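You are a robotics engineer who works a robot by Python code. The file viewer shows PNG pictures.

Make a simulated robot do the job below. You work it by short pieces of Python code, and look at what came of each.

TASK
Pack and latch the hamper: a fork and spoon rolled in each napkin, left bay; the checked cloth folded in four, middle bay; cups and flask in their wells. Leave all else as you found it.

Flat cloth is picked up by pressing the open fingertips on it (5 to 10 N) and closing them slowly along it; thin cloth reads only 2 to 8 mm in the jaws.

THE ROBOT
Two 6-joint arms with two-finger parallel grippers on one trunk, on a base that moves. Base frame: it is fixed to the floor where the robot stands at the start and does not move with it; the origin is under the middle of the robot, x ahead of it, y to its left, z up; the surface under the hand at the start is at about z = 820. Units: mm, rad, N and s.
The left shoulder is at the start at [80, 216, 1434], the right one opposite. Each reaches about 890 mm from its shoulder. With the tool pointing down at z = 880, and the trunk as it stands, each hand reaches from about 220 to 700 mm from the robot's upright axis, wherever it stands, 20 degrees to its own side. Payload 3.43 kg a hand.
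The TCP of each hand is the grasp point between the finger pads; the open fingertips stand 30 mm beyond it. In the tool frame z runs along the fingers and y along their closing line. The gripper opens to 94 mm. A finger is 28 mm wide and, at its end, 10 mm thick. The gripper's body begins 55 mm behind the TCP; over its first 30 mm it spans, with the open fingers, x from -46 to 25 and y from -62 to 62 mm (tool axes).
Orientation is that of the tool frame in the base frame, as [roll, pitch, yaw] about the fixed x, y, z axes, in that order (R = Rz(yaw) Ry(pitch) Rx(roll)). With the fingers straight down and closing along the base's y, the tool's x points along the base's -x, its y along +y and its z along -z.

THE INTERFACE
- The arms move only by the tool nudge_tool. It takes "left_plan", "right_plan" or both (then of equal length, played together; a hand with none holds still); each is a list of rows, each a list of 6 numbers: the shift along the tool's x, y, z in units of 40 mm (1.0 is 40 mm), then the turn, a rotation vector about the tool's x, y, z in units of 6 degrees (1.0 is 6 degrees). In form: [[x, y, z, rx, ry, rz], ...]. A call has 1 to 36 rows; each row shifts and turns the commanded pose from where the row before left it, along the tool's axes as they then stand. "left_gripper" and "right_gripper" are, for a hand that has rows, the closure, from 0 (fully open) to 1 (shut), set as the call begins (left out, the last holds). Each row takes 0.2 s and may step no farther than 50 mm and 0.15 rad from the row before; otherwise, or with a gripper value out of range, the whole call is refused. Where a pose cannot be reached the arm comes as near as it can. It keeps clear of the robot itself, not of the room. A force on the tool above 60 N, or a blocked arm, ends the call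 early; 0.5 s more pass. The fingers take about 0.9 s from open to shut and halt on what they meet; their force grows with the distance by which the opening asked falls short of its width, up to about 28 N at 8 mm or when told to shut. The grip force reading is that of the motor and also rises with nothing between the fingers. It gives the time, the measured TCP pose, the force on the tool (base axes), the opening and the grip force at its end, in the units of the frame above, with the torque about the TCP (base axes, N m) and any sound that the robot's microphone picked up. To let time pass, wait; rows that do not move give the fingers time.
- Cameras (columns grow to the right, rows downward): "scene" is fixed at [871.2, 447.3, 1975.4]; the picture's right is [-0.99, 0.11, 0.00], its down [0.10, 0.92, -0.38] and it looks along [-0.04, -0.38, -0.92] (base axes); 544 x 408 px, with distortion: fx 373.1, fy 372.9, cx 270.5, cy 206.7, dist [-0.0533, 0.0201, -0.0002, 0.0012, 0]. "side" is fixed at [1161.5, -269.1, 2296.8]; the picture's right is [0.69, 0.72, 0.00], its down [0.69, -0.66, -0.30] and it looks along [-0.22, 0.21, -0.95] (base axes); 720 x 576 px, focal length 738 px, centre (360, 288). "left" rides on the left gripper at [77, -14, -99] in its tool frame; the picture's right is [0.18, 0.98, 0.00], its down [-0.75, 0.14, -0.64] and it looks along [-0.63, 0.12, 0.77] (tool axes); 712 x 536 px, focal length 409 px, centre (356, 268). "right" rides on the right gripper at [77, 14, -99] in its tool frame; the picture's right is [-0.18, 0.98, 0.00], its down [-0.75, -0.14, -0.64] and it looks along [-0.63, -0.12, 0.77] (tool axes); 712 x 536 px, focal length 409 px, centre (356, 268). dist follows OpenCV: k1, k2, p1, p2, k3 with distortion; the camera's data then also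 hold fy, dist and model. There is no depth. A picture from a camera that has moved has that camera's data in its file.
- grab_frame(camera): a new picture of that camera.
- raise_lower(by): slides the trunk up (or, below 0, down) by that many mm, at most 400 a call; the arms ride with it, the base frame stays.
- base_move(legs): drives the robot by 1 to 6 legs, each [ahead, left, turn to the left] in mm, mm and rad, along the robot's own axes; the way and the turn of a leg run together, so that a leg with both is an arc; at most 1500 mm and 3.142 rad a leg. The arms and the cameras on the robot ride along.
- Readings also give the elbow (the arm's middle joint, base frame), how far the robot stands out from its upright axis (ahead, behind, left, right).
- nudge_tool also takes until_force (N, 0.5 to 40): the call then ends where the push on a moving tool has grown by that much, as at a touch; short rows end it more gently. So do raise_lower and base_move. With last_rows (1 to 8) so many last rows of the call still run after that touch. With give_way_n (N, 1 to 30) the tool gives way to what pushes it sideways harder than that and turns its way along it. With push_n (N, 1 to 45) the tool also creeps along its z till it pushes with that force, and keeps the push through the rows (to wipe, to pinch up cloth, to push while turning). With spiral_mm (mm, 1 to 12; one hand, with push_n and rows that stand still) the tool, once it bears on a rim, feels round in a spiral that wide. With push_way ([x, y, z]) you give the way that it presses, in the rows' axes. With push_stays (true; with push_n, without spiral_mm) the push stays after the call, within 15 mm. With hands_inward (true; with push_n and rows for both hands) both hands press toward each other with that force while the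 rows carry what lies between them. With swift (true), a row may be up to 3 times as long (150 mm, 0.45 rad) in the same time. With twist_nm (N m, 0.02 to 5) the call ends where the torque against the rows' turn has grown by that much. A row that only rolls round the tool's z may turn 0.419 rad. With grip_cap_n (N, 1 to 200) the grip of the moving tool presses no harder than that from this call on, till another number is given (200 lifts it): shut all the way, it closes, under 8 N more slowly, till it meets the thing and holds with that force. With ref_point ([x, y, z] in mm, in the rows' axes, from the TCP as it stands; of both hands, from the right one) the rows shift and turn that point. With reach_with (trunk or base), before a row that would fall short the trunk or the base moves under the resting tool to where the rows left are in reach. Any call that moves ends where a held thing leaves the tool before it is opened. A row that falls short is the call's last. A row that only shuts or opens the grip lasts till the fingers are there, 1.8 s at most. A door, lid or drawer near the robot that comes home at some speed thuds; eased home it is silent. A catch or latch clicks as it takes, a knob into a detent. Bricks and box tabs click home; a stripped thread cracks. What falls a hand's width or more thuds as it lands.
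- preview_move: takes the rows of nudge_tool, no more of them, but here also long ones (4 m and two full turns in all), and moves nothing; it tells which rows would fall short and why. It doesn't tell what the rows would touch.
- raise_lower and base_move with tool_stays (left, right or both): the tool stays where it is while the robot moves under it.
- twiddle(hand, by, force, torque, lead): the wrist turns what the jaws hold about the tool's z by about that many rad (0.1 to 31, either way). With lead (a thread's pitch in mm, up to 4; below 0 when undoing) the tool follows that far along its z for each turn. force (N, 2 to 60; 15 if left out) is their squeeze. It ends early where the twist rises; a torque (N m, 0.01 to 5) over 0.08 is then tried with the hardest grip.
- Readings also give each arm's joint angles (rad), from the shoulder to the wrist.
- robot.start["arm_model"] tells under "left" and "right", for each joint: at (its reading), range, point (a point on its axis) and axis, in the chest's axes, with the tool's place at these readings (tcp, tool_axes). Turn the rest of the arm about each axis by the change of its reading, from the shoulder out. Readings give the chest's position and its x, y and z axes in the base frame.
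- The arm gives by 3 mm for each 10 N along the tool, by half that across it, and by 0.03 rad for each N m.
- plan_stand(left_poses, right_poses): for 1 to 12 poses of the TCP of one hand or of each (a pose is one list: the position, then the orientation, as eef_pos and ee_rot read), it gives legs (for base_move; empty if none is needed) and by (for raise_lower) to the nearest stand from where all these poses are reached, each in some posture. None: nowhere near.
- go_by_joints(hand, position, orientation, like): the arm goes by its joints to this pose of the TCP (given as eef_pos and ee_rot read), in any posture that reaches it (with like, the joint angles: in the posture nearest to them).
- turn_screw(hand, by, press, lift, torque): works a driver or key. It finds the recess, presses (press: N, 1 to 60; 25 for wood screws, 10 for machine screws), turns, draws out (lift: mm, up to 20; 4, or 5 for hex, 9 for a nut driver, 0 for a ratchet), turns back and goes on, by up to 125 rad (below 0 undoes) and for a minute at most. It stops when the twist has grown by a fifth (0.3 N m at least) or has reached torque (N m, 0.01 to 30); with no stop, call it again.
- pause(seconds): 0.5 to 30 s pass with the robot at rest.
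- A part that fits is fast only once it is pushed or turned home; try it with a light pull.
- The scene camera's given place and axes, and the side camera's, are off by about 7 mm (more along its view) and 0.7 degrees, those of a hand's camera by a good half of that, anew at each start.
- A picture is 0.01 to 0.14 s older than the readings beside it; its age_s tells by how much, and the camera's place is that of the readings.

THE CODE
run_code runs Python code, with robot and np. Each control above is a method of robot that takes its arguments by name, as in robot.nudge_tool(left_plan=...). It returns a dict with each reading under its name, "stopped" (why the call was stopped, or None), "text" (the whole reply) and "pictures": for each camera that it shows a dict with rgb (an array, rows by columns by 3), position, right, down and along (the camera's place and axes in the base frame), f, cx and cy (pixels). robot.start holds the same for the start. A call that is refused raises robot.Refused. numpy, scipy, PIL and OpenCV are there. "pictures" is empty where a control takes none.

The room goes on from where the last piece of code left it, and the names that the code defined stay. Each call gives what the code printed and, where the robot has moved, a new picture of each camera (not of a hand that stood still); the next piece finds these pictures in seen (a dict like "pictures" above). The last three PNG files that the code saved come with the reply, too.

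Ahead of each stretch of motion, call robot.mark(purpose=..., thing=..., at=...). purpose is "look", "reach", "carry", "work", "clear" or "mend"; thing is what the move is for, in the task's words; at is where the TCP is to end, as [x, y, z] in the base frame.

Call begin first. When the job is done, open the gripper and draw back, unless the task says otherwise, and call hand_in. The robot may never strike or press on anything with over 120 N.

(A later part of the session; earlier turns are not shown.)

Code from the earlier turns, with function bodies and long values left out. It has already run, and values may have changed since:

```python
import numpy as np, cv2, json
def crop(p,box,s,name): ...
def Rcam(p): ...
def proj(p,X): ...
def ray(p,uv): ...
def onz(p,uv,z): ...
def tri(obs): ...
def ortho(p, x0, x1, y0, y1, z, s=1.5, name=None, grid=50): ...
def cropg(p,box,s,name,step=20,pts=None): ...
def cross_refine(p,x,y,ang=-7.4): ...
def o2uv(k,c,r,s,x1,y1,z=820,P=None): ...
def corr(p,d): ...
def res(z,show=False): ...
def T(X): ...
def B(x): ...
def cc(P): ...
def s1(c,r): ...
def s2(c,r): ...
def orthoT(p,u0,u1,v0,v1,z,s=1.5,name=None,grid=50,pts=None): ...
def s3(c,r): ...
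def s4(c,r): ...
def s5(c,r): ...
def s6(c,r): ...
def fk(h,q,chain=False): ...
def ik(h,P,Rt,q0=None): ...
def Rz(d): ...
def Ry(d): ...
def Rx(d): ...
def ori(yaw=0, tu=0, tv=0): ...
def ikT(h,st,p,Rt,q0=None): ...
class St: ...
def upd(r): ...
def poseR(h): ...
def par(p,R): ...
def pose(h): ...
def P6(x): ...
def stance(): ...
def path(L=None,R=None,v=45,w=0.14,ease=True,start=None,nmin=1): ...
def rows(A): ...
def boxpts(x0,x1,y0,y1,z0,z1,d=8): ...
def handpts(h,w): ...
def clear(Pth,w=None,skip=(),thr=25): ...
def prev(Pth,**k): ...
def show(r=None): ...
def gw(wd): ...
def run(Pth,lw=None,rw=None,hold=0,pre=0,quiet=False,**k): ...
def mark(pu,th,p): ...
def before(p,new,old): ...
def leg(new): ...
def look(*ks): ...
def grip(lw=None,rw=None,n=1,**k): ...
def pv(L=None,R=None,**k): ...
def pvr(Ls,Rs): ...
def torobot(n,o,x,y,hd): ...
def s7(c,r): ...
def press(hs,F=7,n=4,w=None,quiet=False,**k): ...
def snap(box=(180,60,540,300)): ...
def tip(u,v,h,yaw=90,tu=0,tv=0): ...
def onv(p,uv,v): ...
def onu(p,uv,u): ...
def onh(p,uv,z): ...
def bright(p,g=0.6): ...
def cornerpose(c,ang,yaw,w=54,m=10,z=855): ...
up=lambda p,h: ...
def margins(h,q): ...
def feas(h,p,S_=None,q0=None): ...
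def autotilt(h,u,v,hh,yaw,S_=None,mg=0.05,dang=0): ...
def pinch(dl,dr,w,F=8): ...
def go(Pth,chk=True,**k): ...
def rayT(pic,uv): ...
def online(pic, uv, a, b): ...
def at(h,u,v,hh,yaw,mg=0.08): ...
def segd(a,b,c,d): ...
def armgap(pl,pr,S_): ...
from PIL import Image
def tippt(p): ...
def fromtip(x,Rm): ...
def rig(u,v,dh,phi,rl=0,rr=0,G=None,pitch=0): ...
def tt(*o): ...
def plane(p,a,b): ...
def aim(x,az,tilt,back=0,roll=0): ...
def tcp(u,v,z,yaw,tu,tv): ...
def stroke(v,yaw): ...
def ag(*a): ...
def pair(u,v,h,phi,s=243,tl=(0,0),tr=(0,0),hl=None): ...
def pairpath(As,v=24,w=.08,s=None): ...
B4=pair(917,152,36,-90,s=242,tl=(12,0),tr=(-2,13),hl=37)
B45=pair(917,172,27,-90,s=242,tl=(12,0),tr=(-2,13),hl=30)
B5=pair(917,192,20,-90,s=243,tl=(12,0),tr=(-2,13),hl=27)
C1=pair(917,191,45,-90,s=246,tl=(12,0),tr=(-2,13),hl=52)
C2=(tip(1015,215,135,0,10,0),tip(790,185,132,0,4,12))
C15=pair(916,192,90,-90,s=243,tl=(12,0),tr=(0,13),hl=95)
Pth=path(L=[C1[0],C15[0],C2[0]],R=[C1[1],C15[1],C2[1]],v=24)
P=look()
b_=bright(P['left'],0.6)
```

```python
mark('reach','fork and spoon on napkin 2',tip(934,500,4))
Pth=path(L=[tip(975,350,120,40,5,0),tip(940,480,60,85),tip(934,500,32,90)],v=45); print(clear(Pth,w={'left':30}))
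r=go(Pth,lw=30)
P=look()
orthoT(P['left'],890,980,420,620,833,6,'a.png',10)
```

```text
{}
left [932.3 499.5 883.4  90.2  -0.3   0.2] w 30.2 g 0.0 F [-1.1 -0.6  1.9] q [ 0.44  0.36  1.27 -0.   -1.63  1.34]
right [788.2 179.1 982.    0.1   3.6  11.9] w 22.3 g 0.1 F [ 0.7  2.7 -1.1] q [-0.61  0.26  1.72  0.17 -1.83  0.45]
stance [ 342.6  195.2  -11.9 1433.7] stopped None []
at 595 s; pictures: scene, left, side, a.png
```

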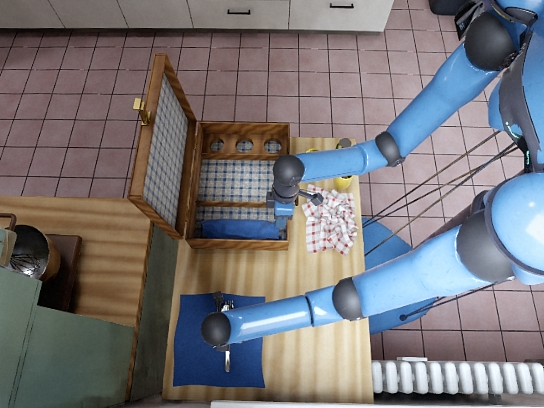

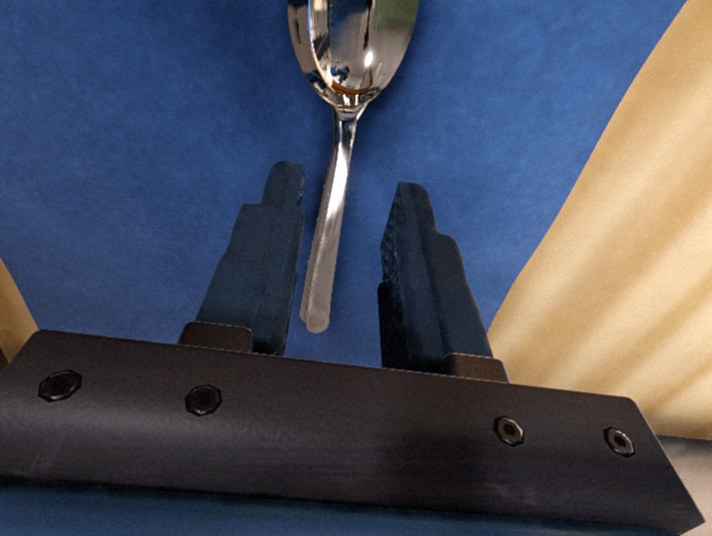

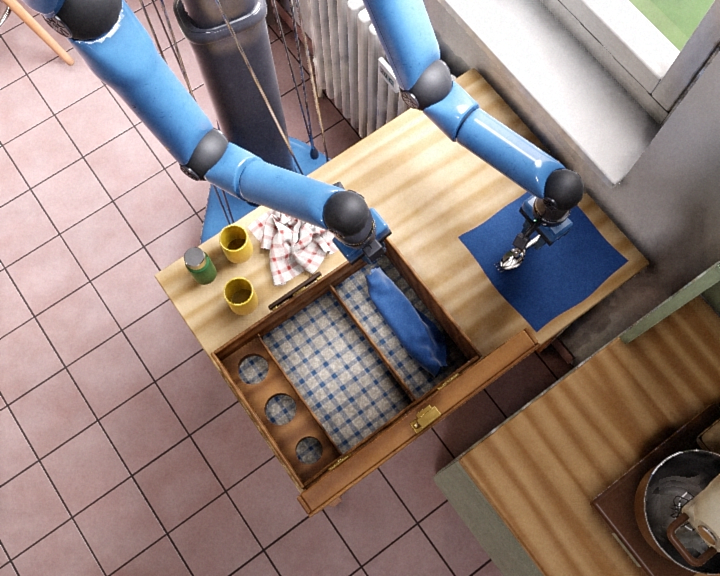

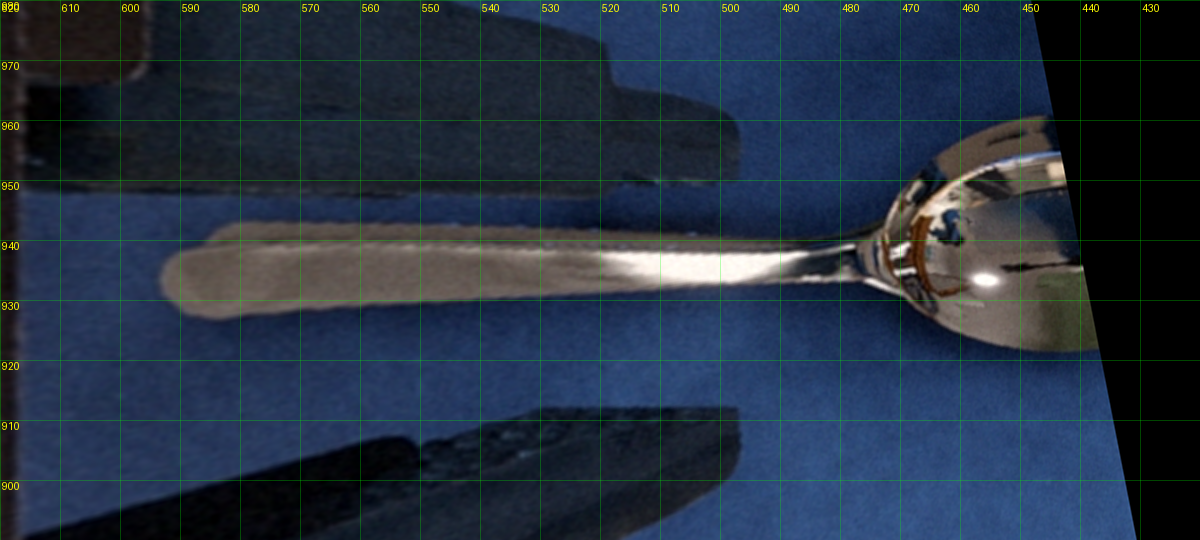

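```python
r=go(path(L=[tip(935,503,3.5,90)],v=20),quiet=True)
mark('carry','fork and spoon on napkin 2',tip(935,513,3.5))
r=grip(lw=0,n=4,grip_cap_n=12)
P=look('left','side')
Image.fromarray(P['left']['rgb']).save('a.png')
```

```text
left [935.3 503.3 855.   90.3   0.1   0.1] w 7.2 g 21.8 F [-0.4 -0.6  0.3] q [ 0.44  0.38  1.16 -0.   -1.53  1.34]
right [788.1 179.2 982.    0.1   3.6  11.9] w 22.3 g 0.1 F [ 0.5  2.8 -1. ] q [-0.61  0.26  1.72  0.17 -1.83  0.45]
stance [ 342.4  195.2  -11.9 1433.7] stopped None []
at 598 s; pictures: scene, left, side, a.png
```

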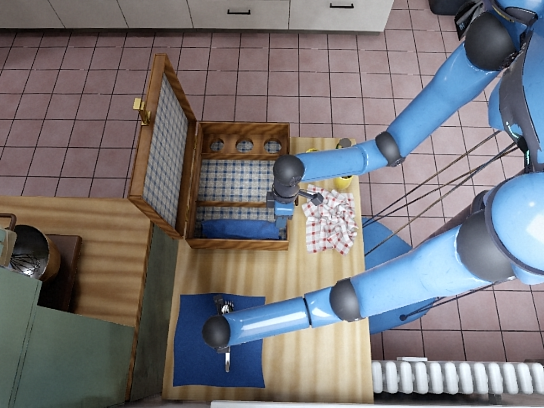

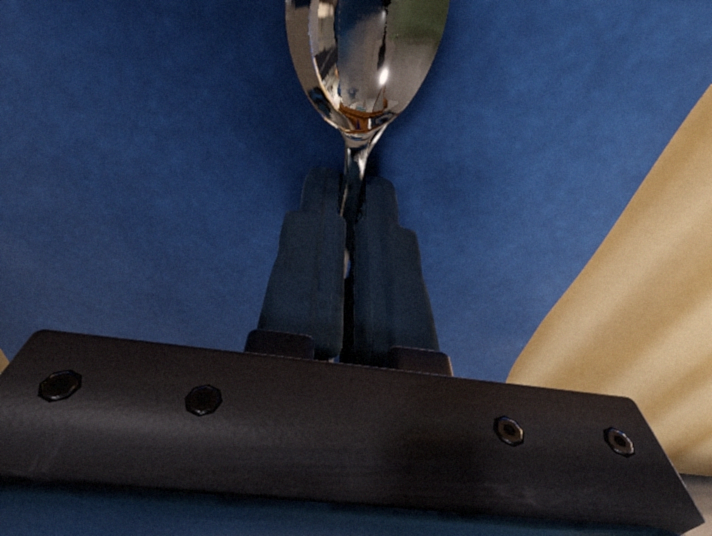

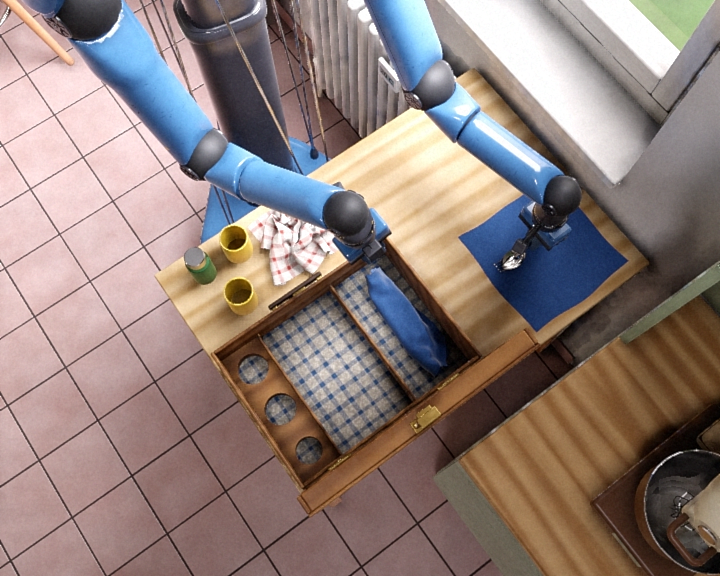

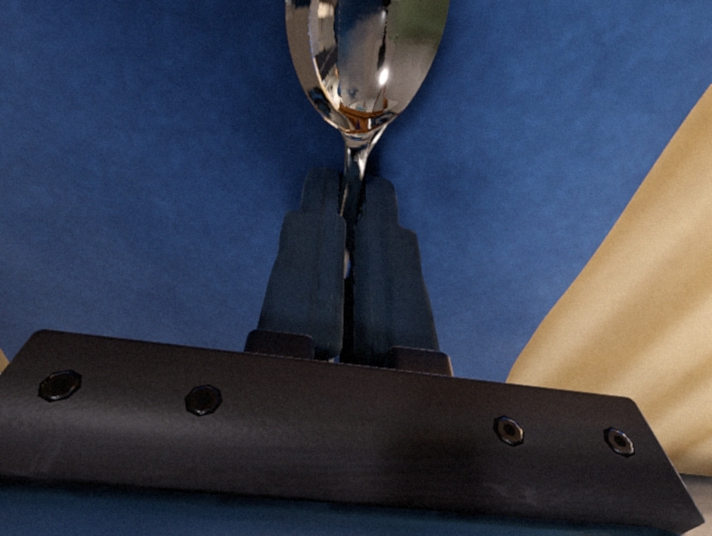

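```python
p=pose('left')
r=run(path(L=[p+P6([0,1,4]),p+P6([0,9,4]),p+P6([0,10,0])],v=6))
P=look()
orthoT(P['side'],800,1110,360,660,828,3,'a.png',20)
orthoT(P['scene'],800,1110,360,660,828,3,'b.png',20)
```

```text
left [935.7 513.  855.1  90.3   0.1   0.1] w 7.2 g 21.9 F [-1.   0.5  0.4] q [ 0.46  0.38  1.14 -0.   -1.52  1.32]
right [788.3 179.4 982.    0.1   3.6  11.9] w 22.3 g 0.1 F [ 0.7  2.7 -1. ] q [-0.61  0.26  1.72  0.17 -1.83  0.45]
stance [ 342.7  195.5  -11.9 1433.8] stopped None []
at 599 s; pictures: scene, left, side, a.png, b.png
```

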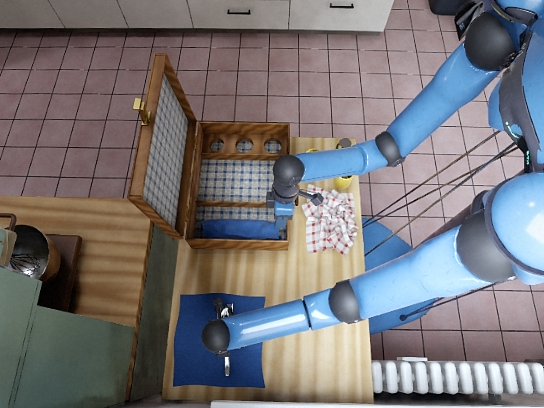

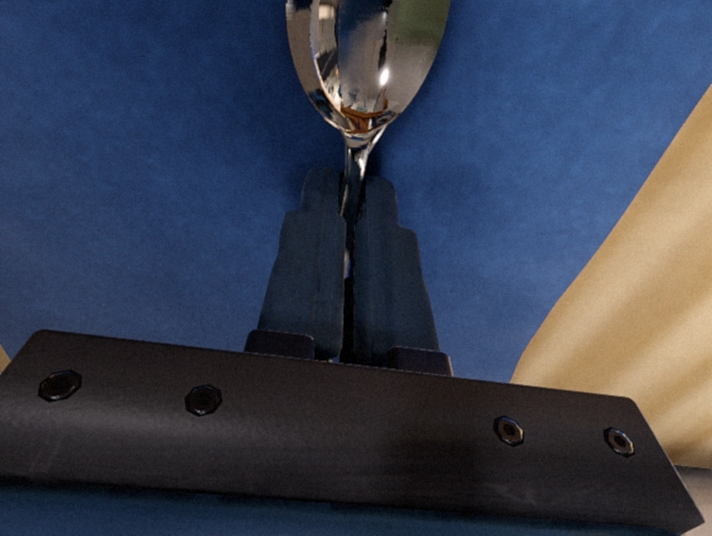

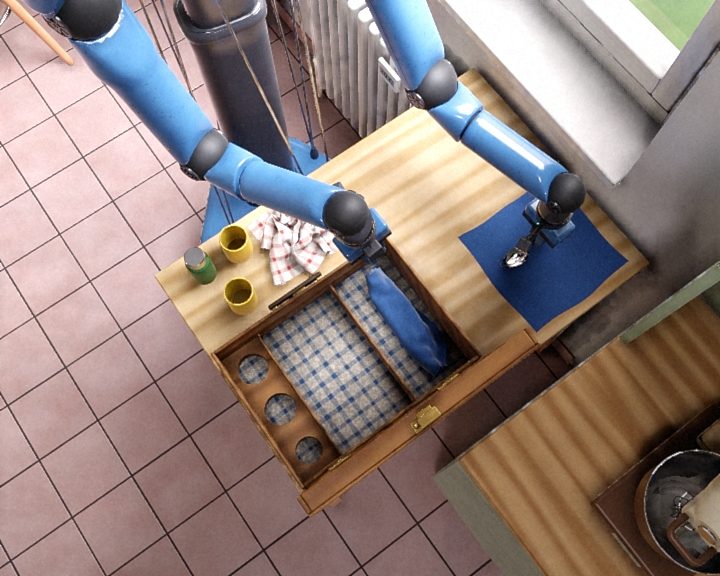

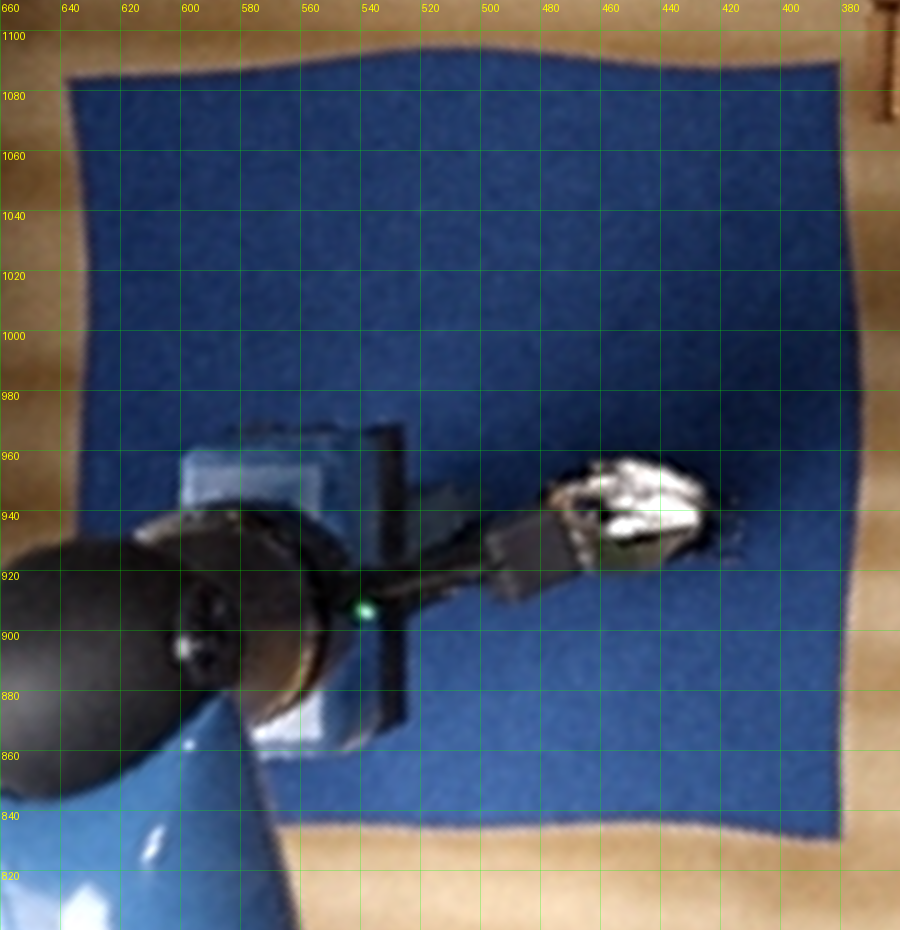

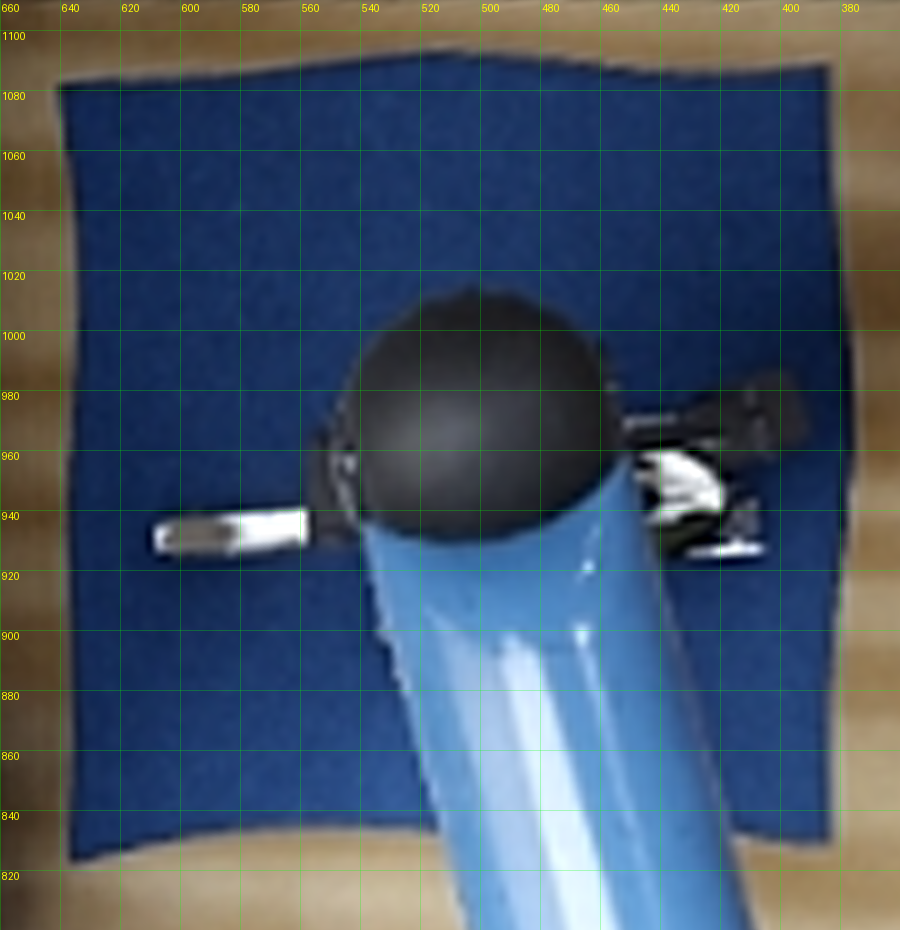

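```python
import linecache
ks=[k for k in linecache.cache if k.startswith('<')]
print(len(ks),ks[-5:])
hits=[k for k in ks if 'pinch(' in ''.join(linecache.cache[k][2])]
print(hits)
```

```text
0 []
[]
at 599 s; pictures: none, as the robot has not moved
```

```python
print(pinch.__code__.co_filename, mark.__code__.co_filename, armgap.__code__.co_filename)
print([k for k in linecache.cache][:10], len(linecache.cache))
```

```text
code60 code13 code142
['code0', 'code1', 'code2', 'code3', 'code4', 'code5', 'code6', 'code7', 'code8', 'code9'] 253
at 599 s; pictures: none, as the robot has not moved
```

```python
mark('reach','near edge of napkin 2',tip(839,594,3))
Pth=path(L=[tip(935,513,30,90),tip(890,555,42,90),tip(839,594,22,90)],v=34); print(clear(Pth,w={'left':36}))
r=go(Pth,lw=36,pre=2,grip_cap_n=200,quiet=True)
S0=stance(); S2=(S0[0],S0[1],20,S0[3])
pr2=before(pose('right'),S0,S2); print(np.round(pr2), ag(pose('left'),pr2,S2), ag(tip(839,594,3,90),tip(841,422,3,90),S2))
for uu in (630,700,870): print(uu, ag(tip(uu,532,3,90),tip(uu,360,3,90),S2))
print(ag(tip(715,570,3,90),tip(715,320,3,90),S2))
```

```text
{('left', 'finger', 'table'): (5, 0), ('left', 'body', 'sill'): (19, 6)}
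[729. 417. 982.  33.  -3.  12.] (152.0, 0.0, 0.0, 0.5, 0.18, -0.61, 1.24) (164.0, 0.0, 0.0, 0.57, 0.6, -0.51, 1.24)
630 (161.0, 0.0, 0.0, 0.35, 0.36, -0.83, 1.21)
700 (165.0, 0.0, 0.0, 0.37, 0.38, -0.67, 1.28)
870 (169.0, 0.0, 0.0, 0.62, 0.54, -0.38, 1.37)
(233.0, 0.0, 0.0, 0.38, 0.37, -0.58, 1.2)
at 602 s; pictures: scene, left, side
```

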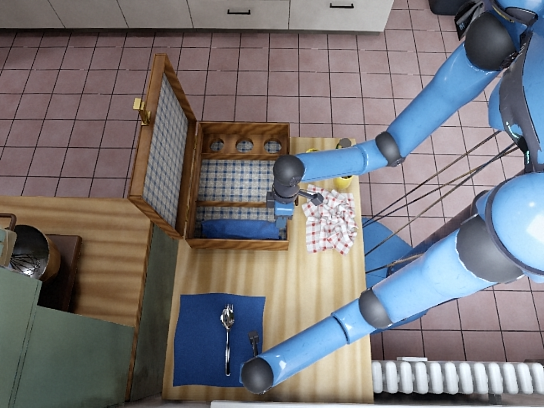

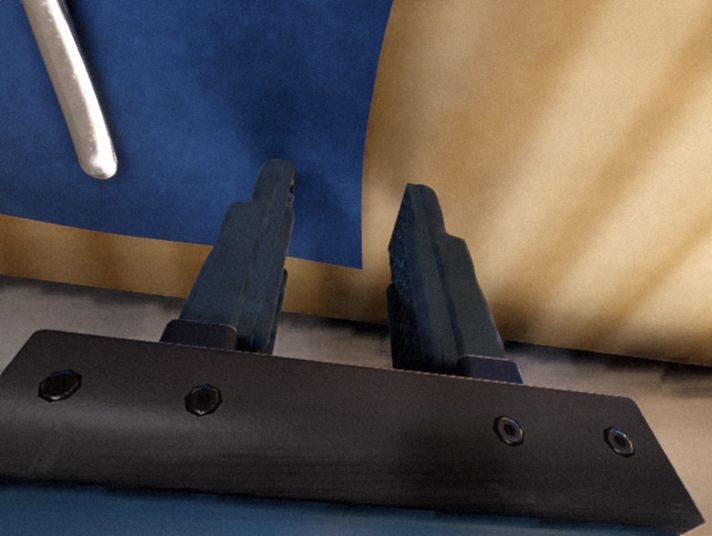

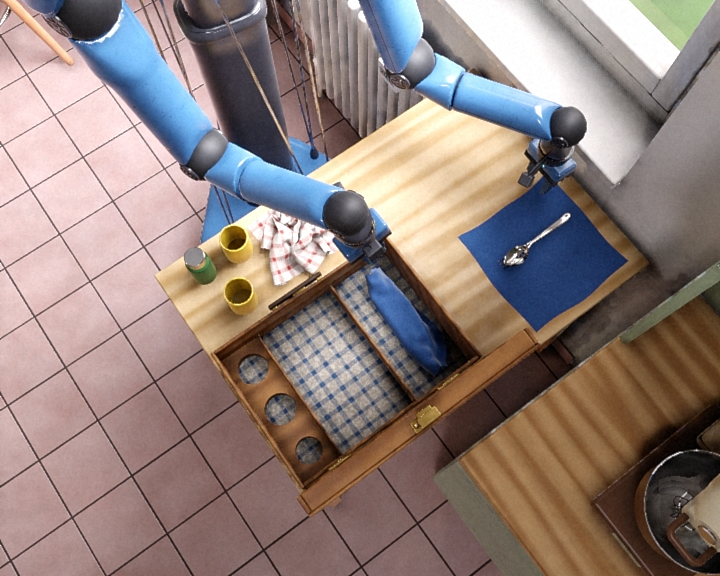

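```python
mark('reach','near edge of napkin 2',tip(841,422,3))
try:
    r=upd(robot.base_move(legs=[leg((342.5,195.3,20))],tool_stays='left',until_force=12))
except robot.Refused as e:
    print('refused',e); r=upd(robot.base_move(legs=[leg((342.5,195.3,20))],tool_stays='left'))
show(); print(r['text'][:120])
P=look()
orthoT(P['scene'],790,1110,350,660,822,3,'a.png',20)
orthoT(P['left'],800,960,540,660,822,6,'b.png',10)
```

```text
left [839.5 594.1 872.4  90.    0.3  -0.1] w 36.0 g 0.2 F [-1.1  1.1  0.1] q [-0.02  0.51  1.    0.   -1.5   1.24]
right [729.4 417.2 982.   32.7  -3.3  12. ] w 22.3 g 0.1 F [-0.9  2.6 -1. ] q [-0.61  0.26  1.72  0.17 -1.83  0.45]
stance [ 342.5  195.4   20.  1433.7] stopped None []
t: 606.8
left_eef_pos: [908.8, 481.5, 872.4]
left_ee_rot: [-3.136, -0.002, -1.7]
left_wrist_force: [-1.0, 1.2, 0.1]
left
at 607 s; pictures: scene, right, side, a.png, b.png
```

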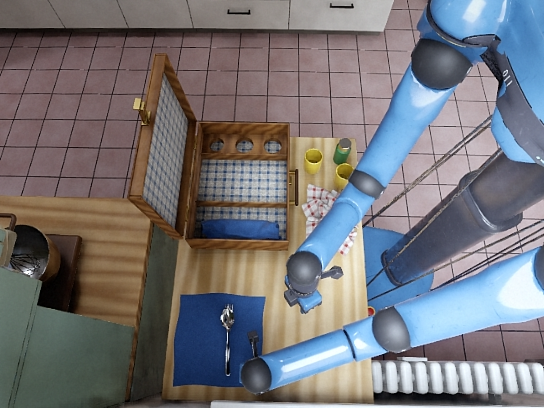

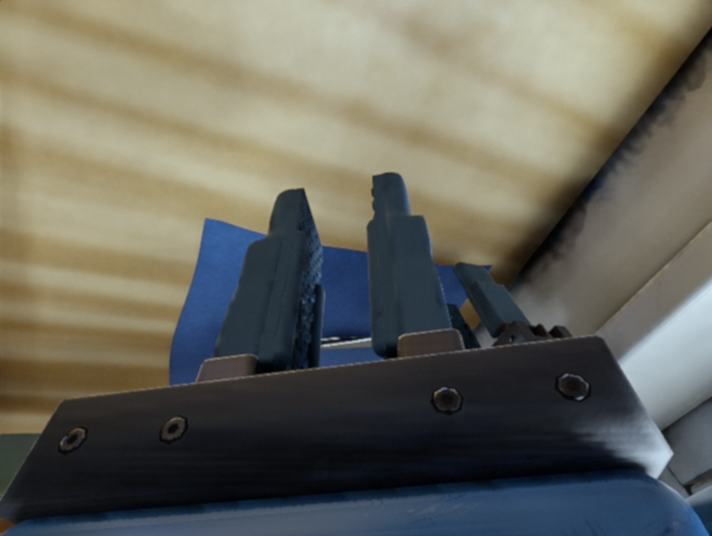

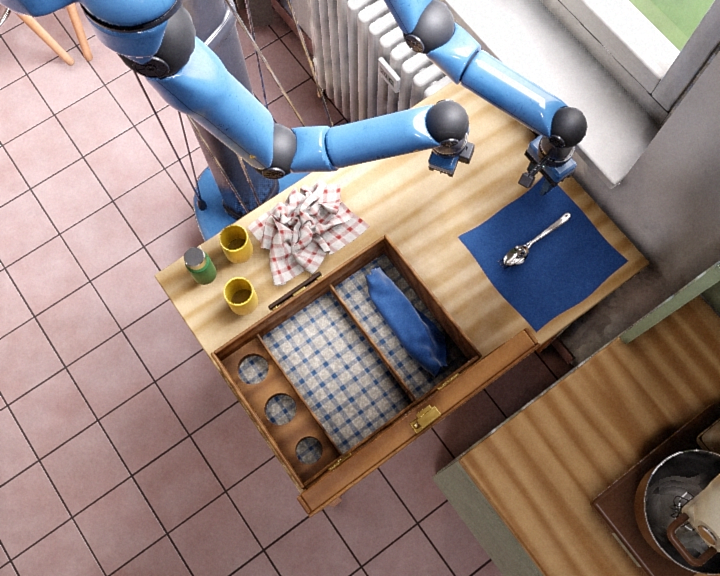

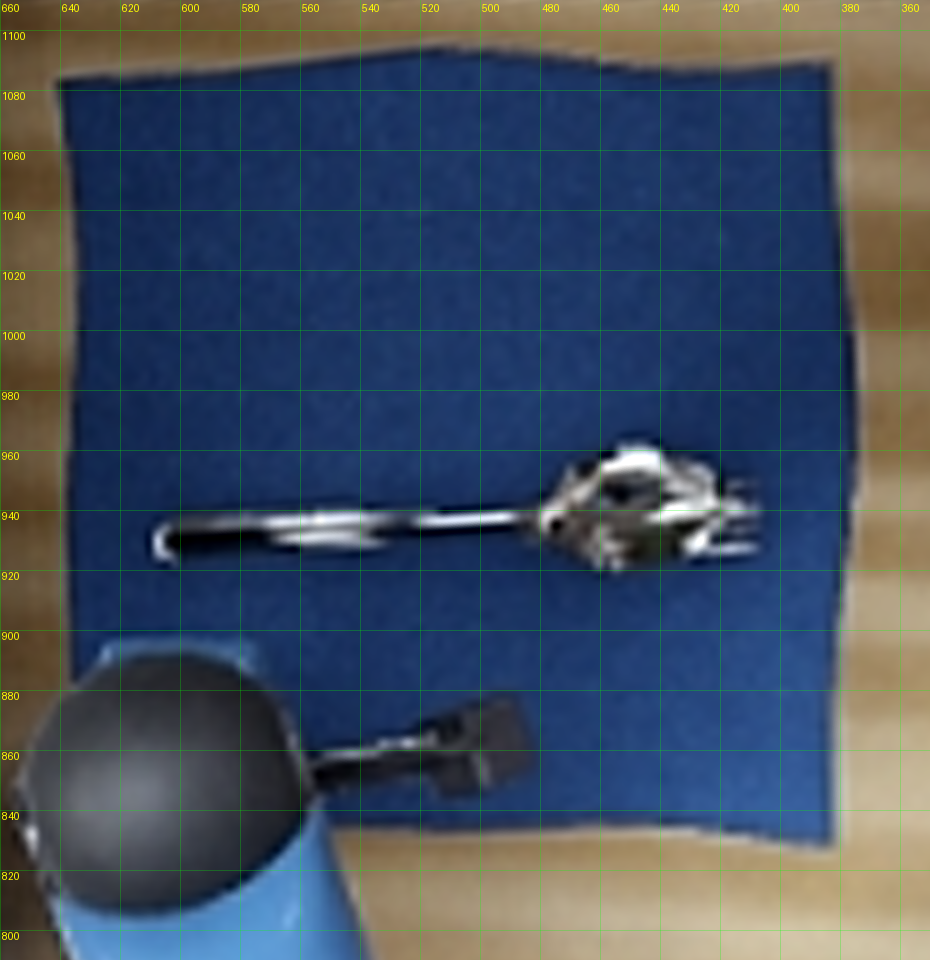

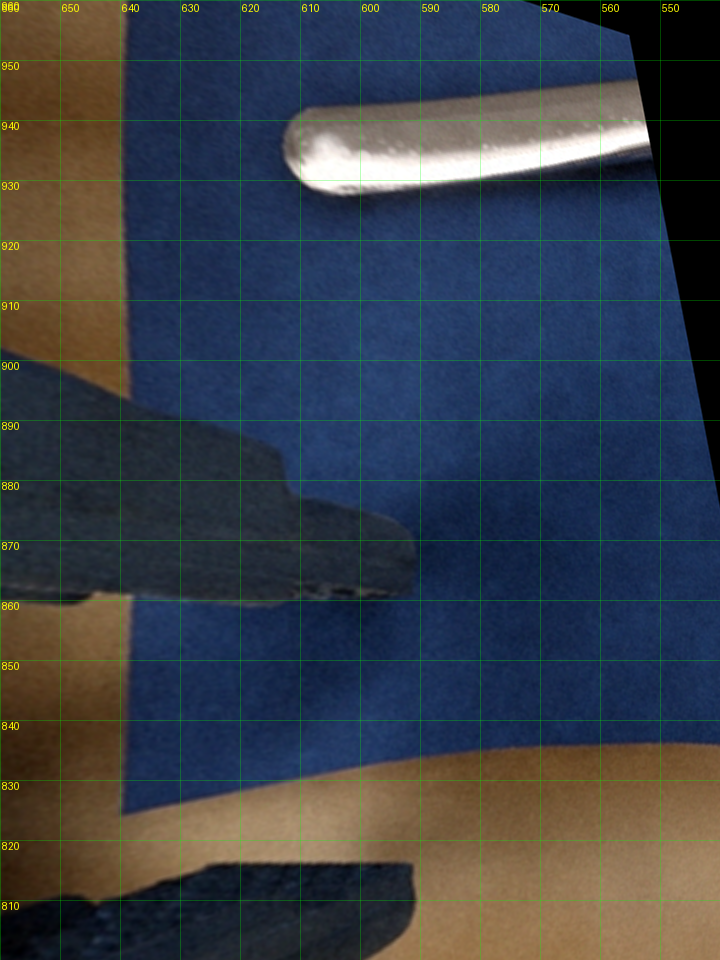

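```python
Pth=path(L=[tip(839,594,18,90),tip(839,594,12,90),tip(839,594,3,90)],R=[tip(800,415,75,68,0,4),tip(838,421,24,88),tip(841,422,3,90)],v=36); print(clear(Pth,w={'left':36,'right':36},skip=('table',)))
r=go(Pth,rw=36,quiet=True)
mark('work','near edge of napkin 2',tip(853,422,0))
press(['left','right'],7,4,quiet=True)
r=pinch([12,0,0],[12,0,0],36,8)
P=look()
Image.fromarray(P['side']['rgb'][100:350,400:650]).resize((1000,1000),Image.LANCZOS).save('a.png')
```

```text
{('left', 'body', 'sill'): (19, 5), 'hands': (23, 9)}
left [849.7 594.4 851.1  89.9   0.2  -0. ] w 2.5 g 6.7 F [-4.2 -0.3  7.7] q [-0.02  0.58  0.8   0.   -1.38  1.24]
right [851.2 422.3 850.9  90.1   0.2   0.3] w 2.5 g 6.4 F [-3.5  2.5  8.6] q [-0.49  0.61  0.75  0.   -1.36 -0.73]
stance [ 339.9  194.4   20.  1433.8] stopped None []
t 616.4
at 616 s; pictures: scene, right, left, side, a.png
```

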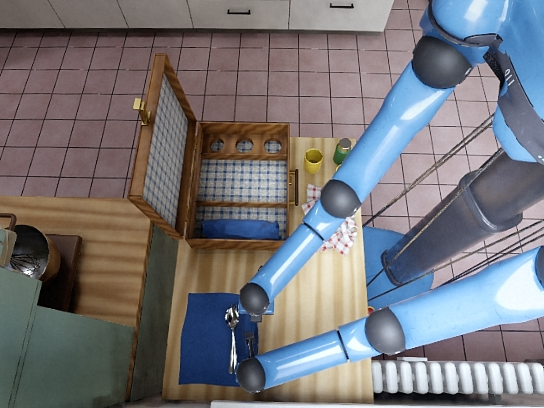

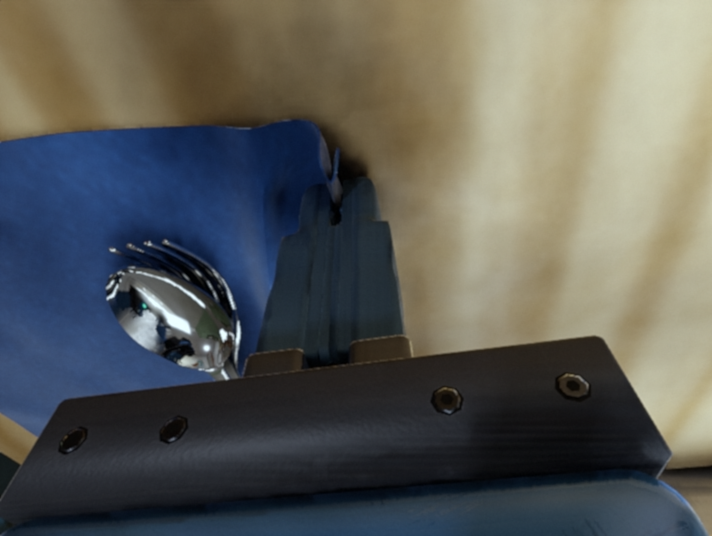

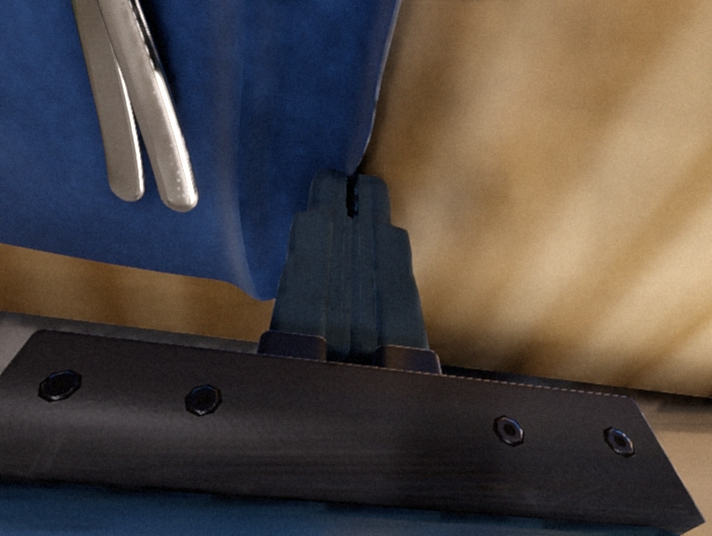

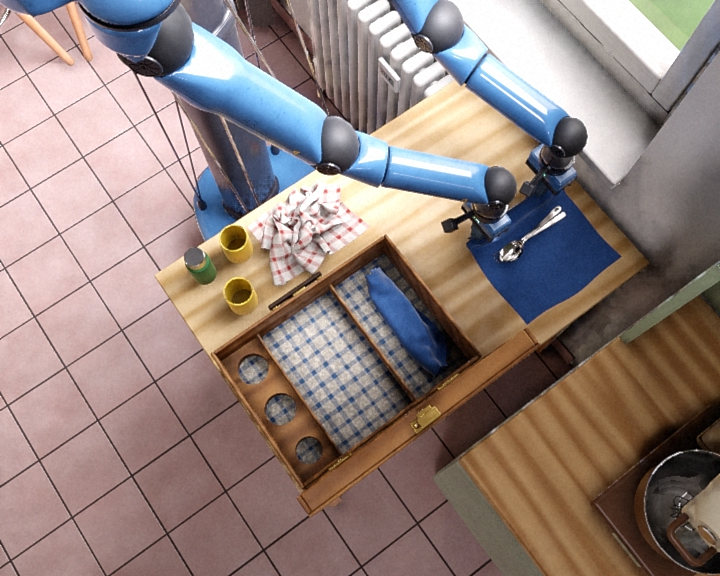

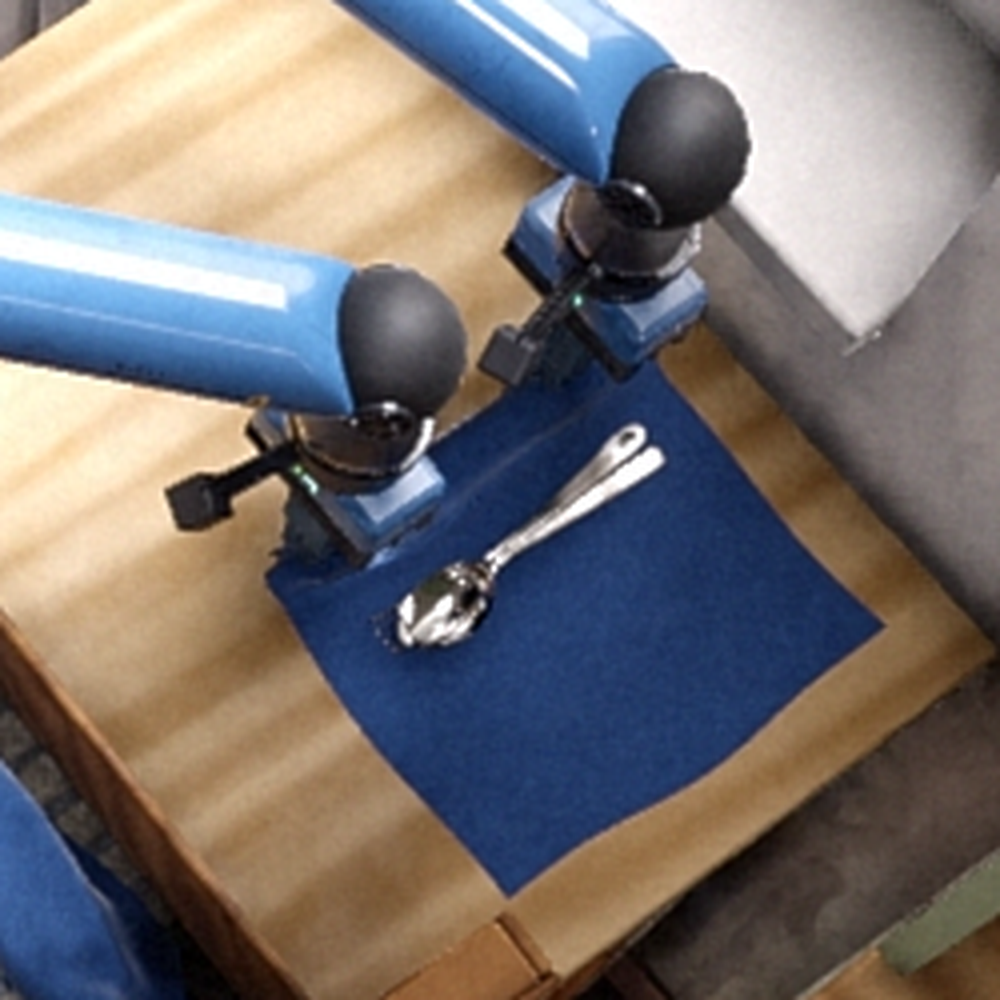

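```python
mark('work','napkin 2, drawn within reach',tip(630,360,5))
WL=[tip(842,594,5,90),tip(800,585,6,90),tip(700,547,6,90),tip(630,532,6,90)]; WR=[p+P6([0,-172]) for p in WL]
Pth=path(L=WL,R=WR,v=16)
r=go(Pth,lw=0,rw=0,grip_cap_n=200,pre=1,hold=1)
P=look()
orthoT(P['side'],580,900,280,620,826,3,'a.png',20)
orthoT(P['scene'],580,900,280,620,826,3,'b.png',20)
```

```text
left [631.2 532.  852.9  89.9  -0.3   0. ] w 2.2 g 28.0 F [ 0.1 -0.8  0.8] q [ 0.01 -0.14  1.78 -0.   -1.66  1.21]
right [631.8 360.2 854.2  90.1  -0.3  -0.2] w 2.2 g 27.9 F [1.2 2.7 0.5] q [-0.83  0.04  1.61  0.   -1.65 -0.4 ]
stance [ 342.5  195.4   20.  1433.7] stopped None []
at 620 s; pictures: scene, right, left, side, a.png, b.png
```

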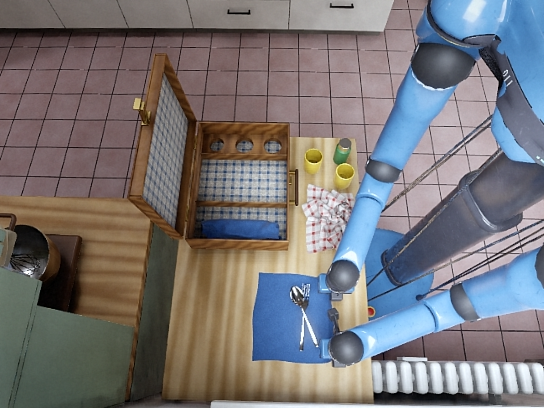

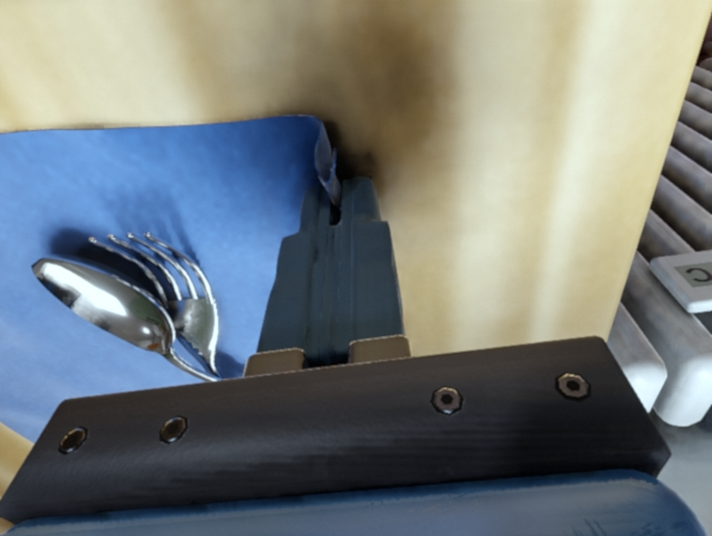

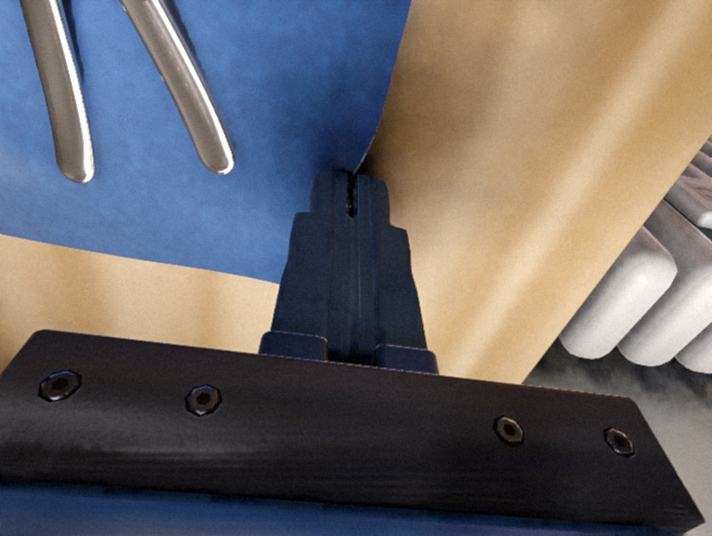

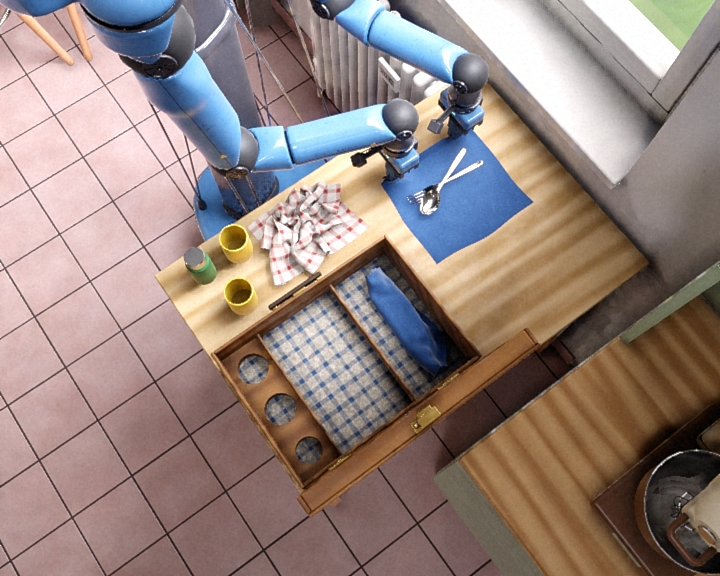

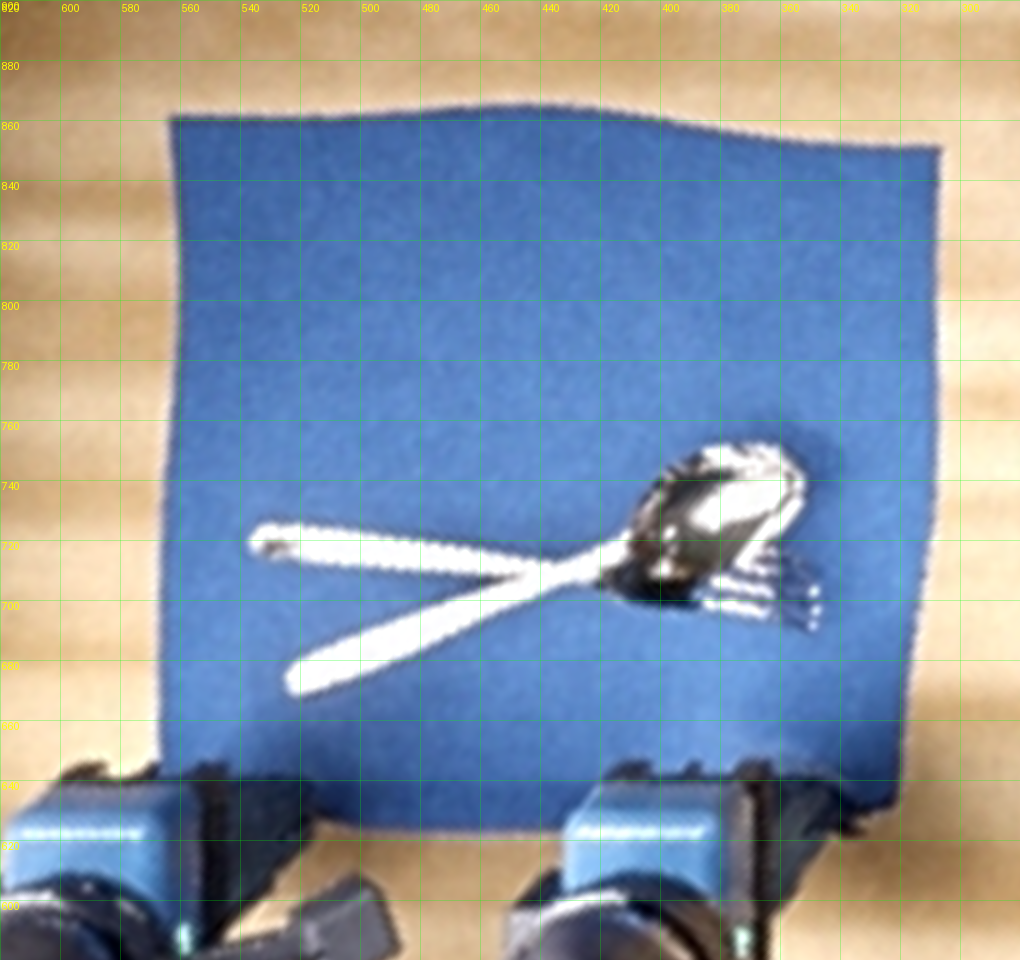

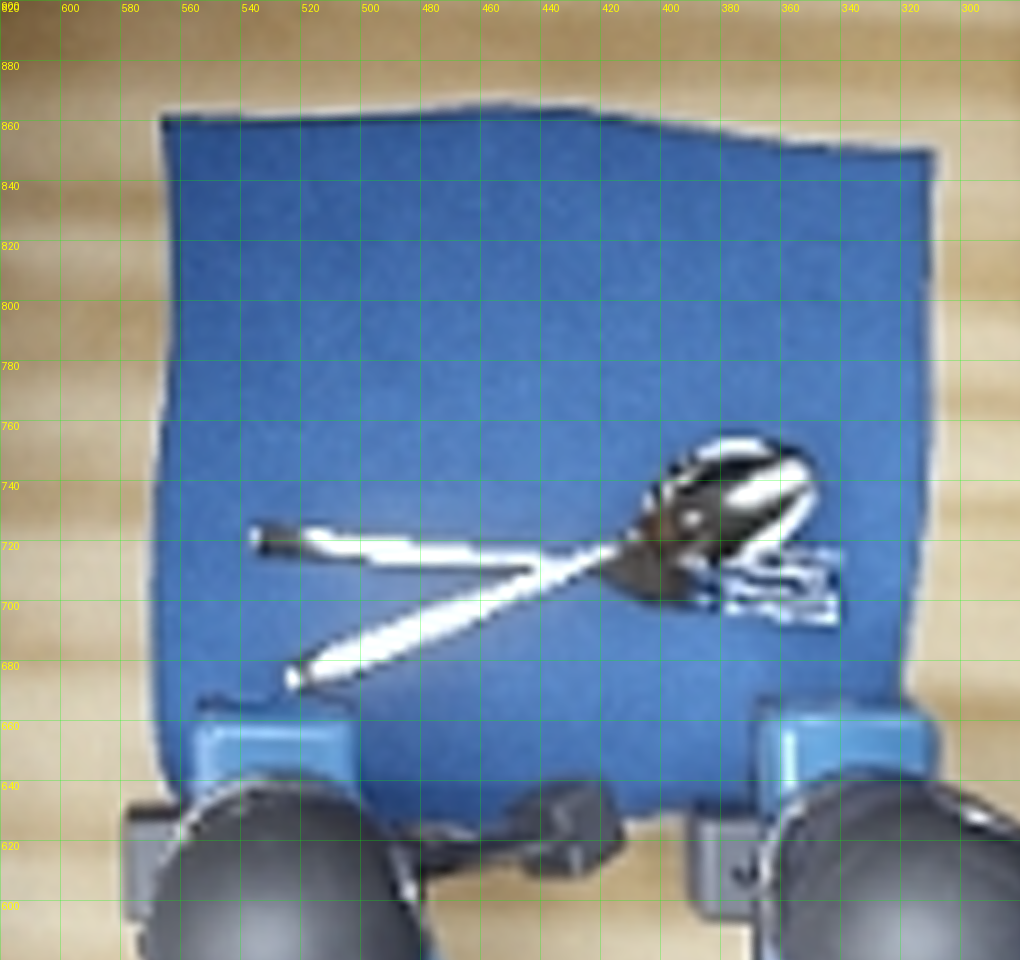

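```python
cropg(P['side'],(395,135,495,225),11,'a.png',10)
cropg(P['right'],(0,200,300,420),4,'b.png',20)
cropg(P['left'],(0,0,300,220),4,'c.png',20)
```

```text
at 620 s; pictures: a.png, b.png, c.png
```

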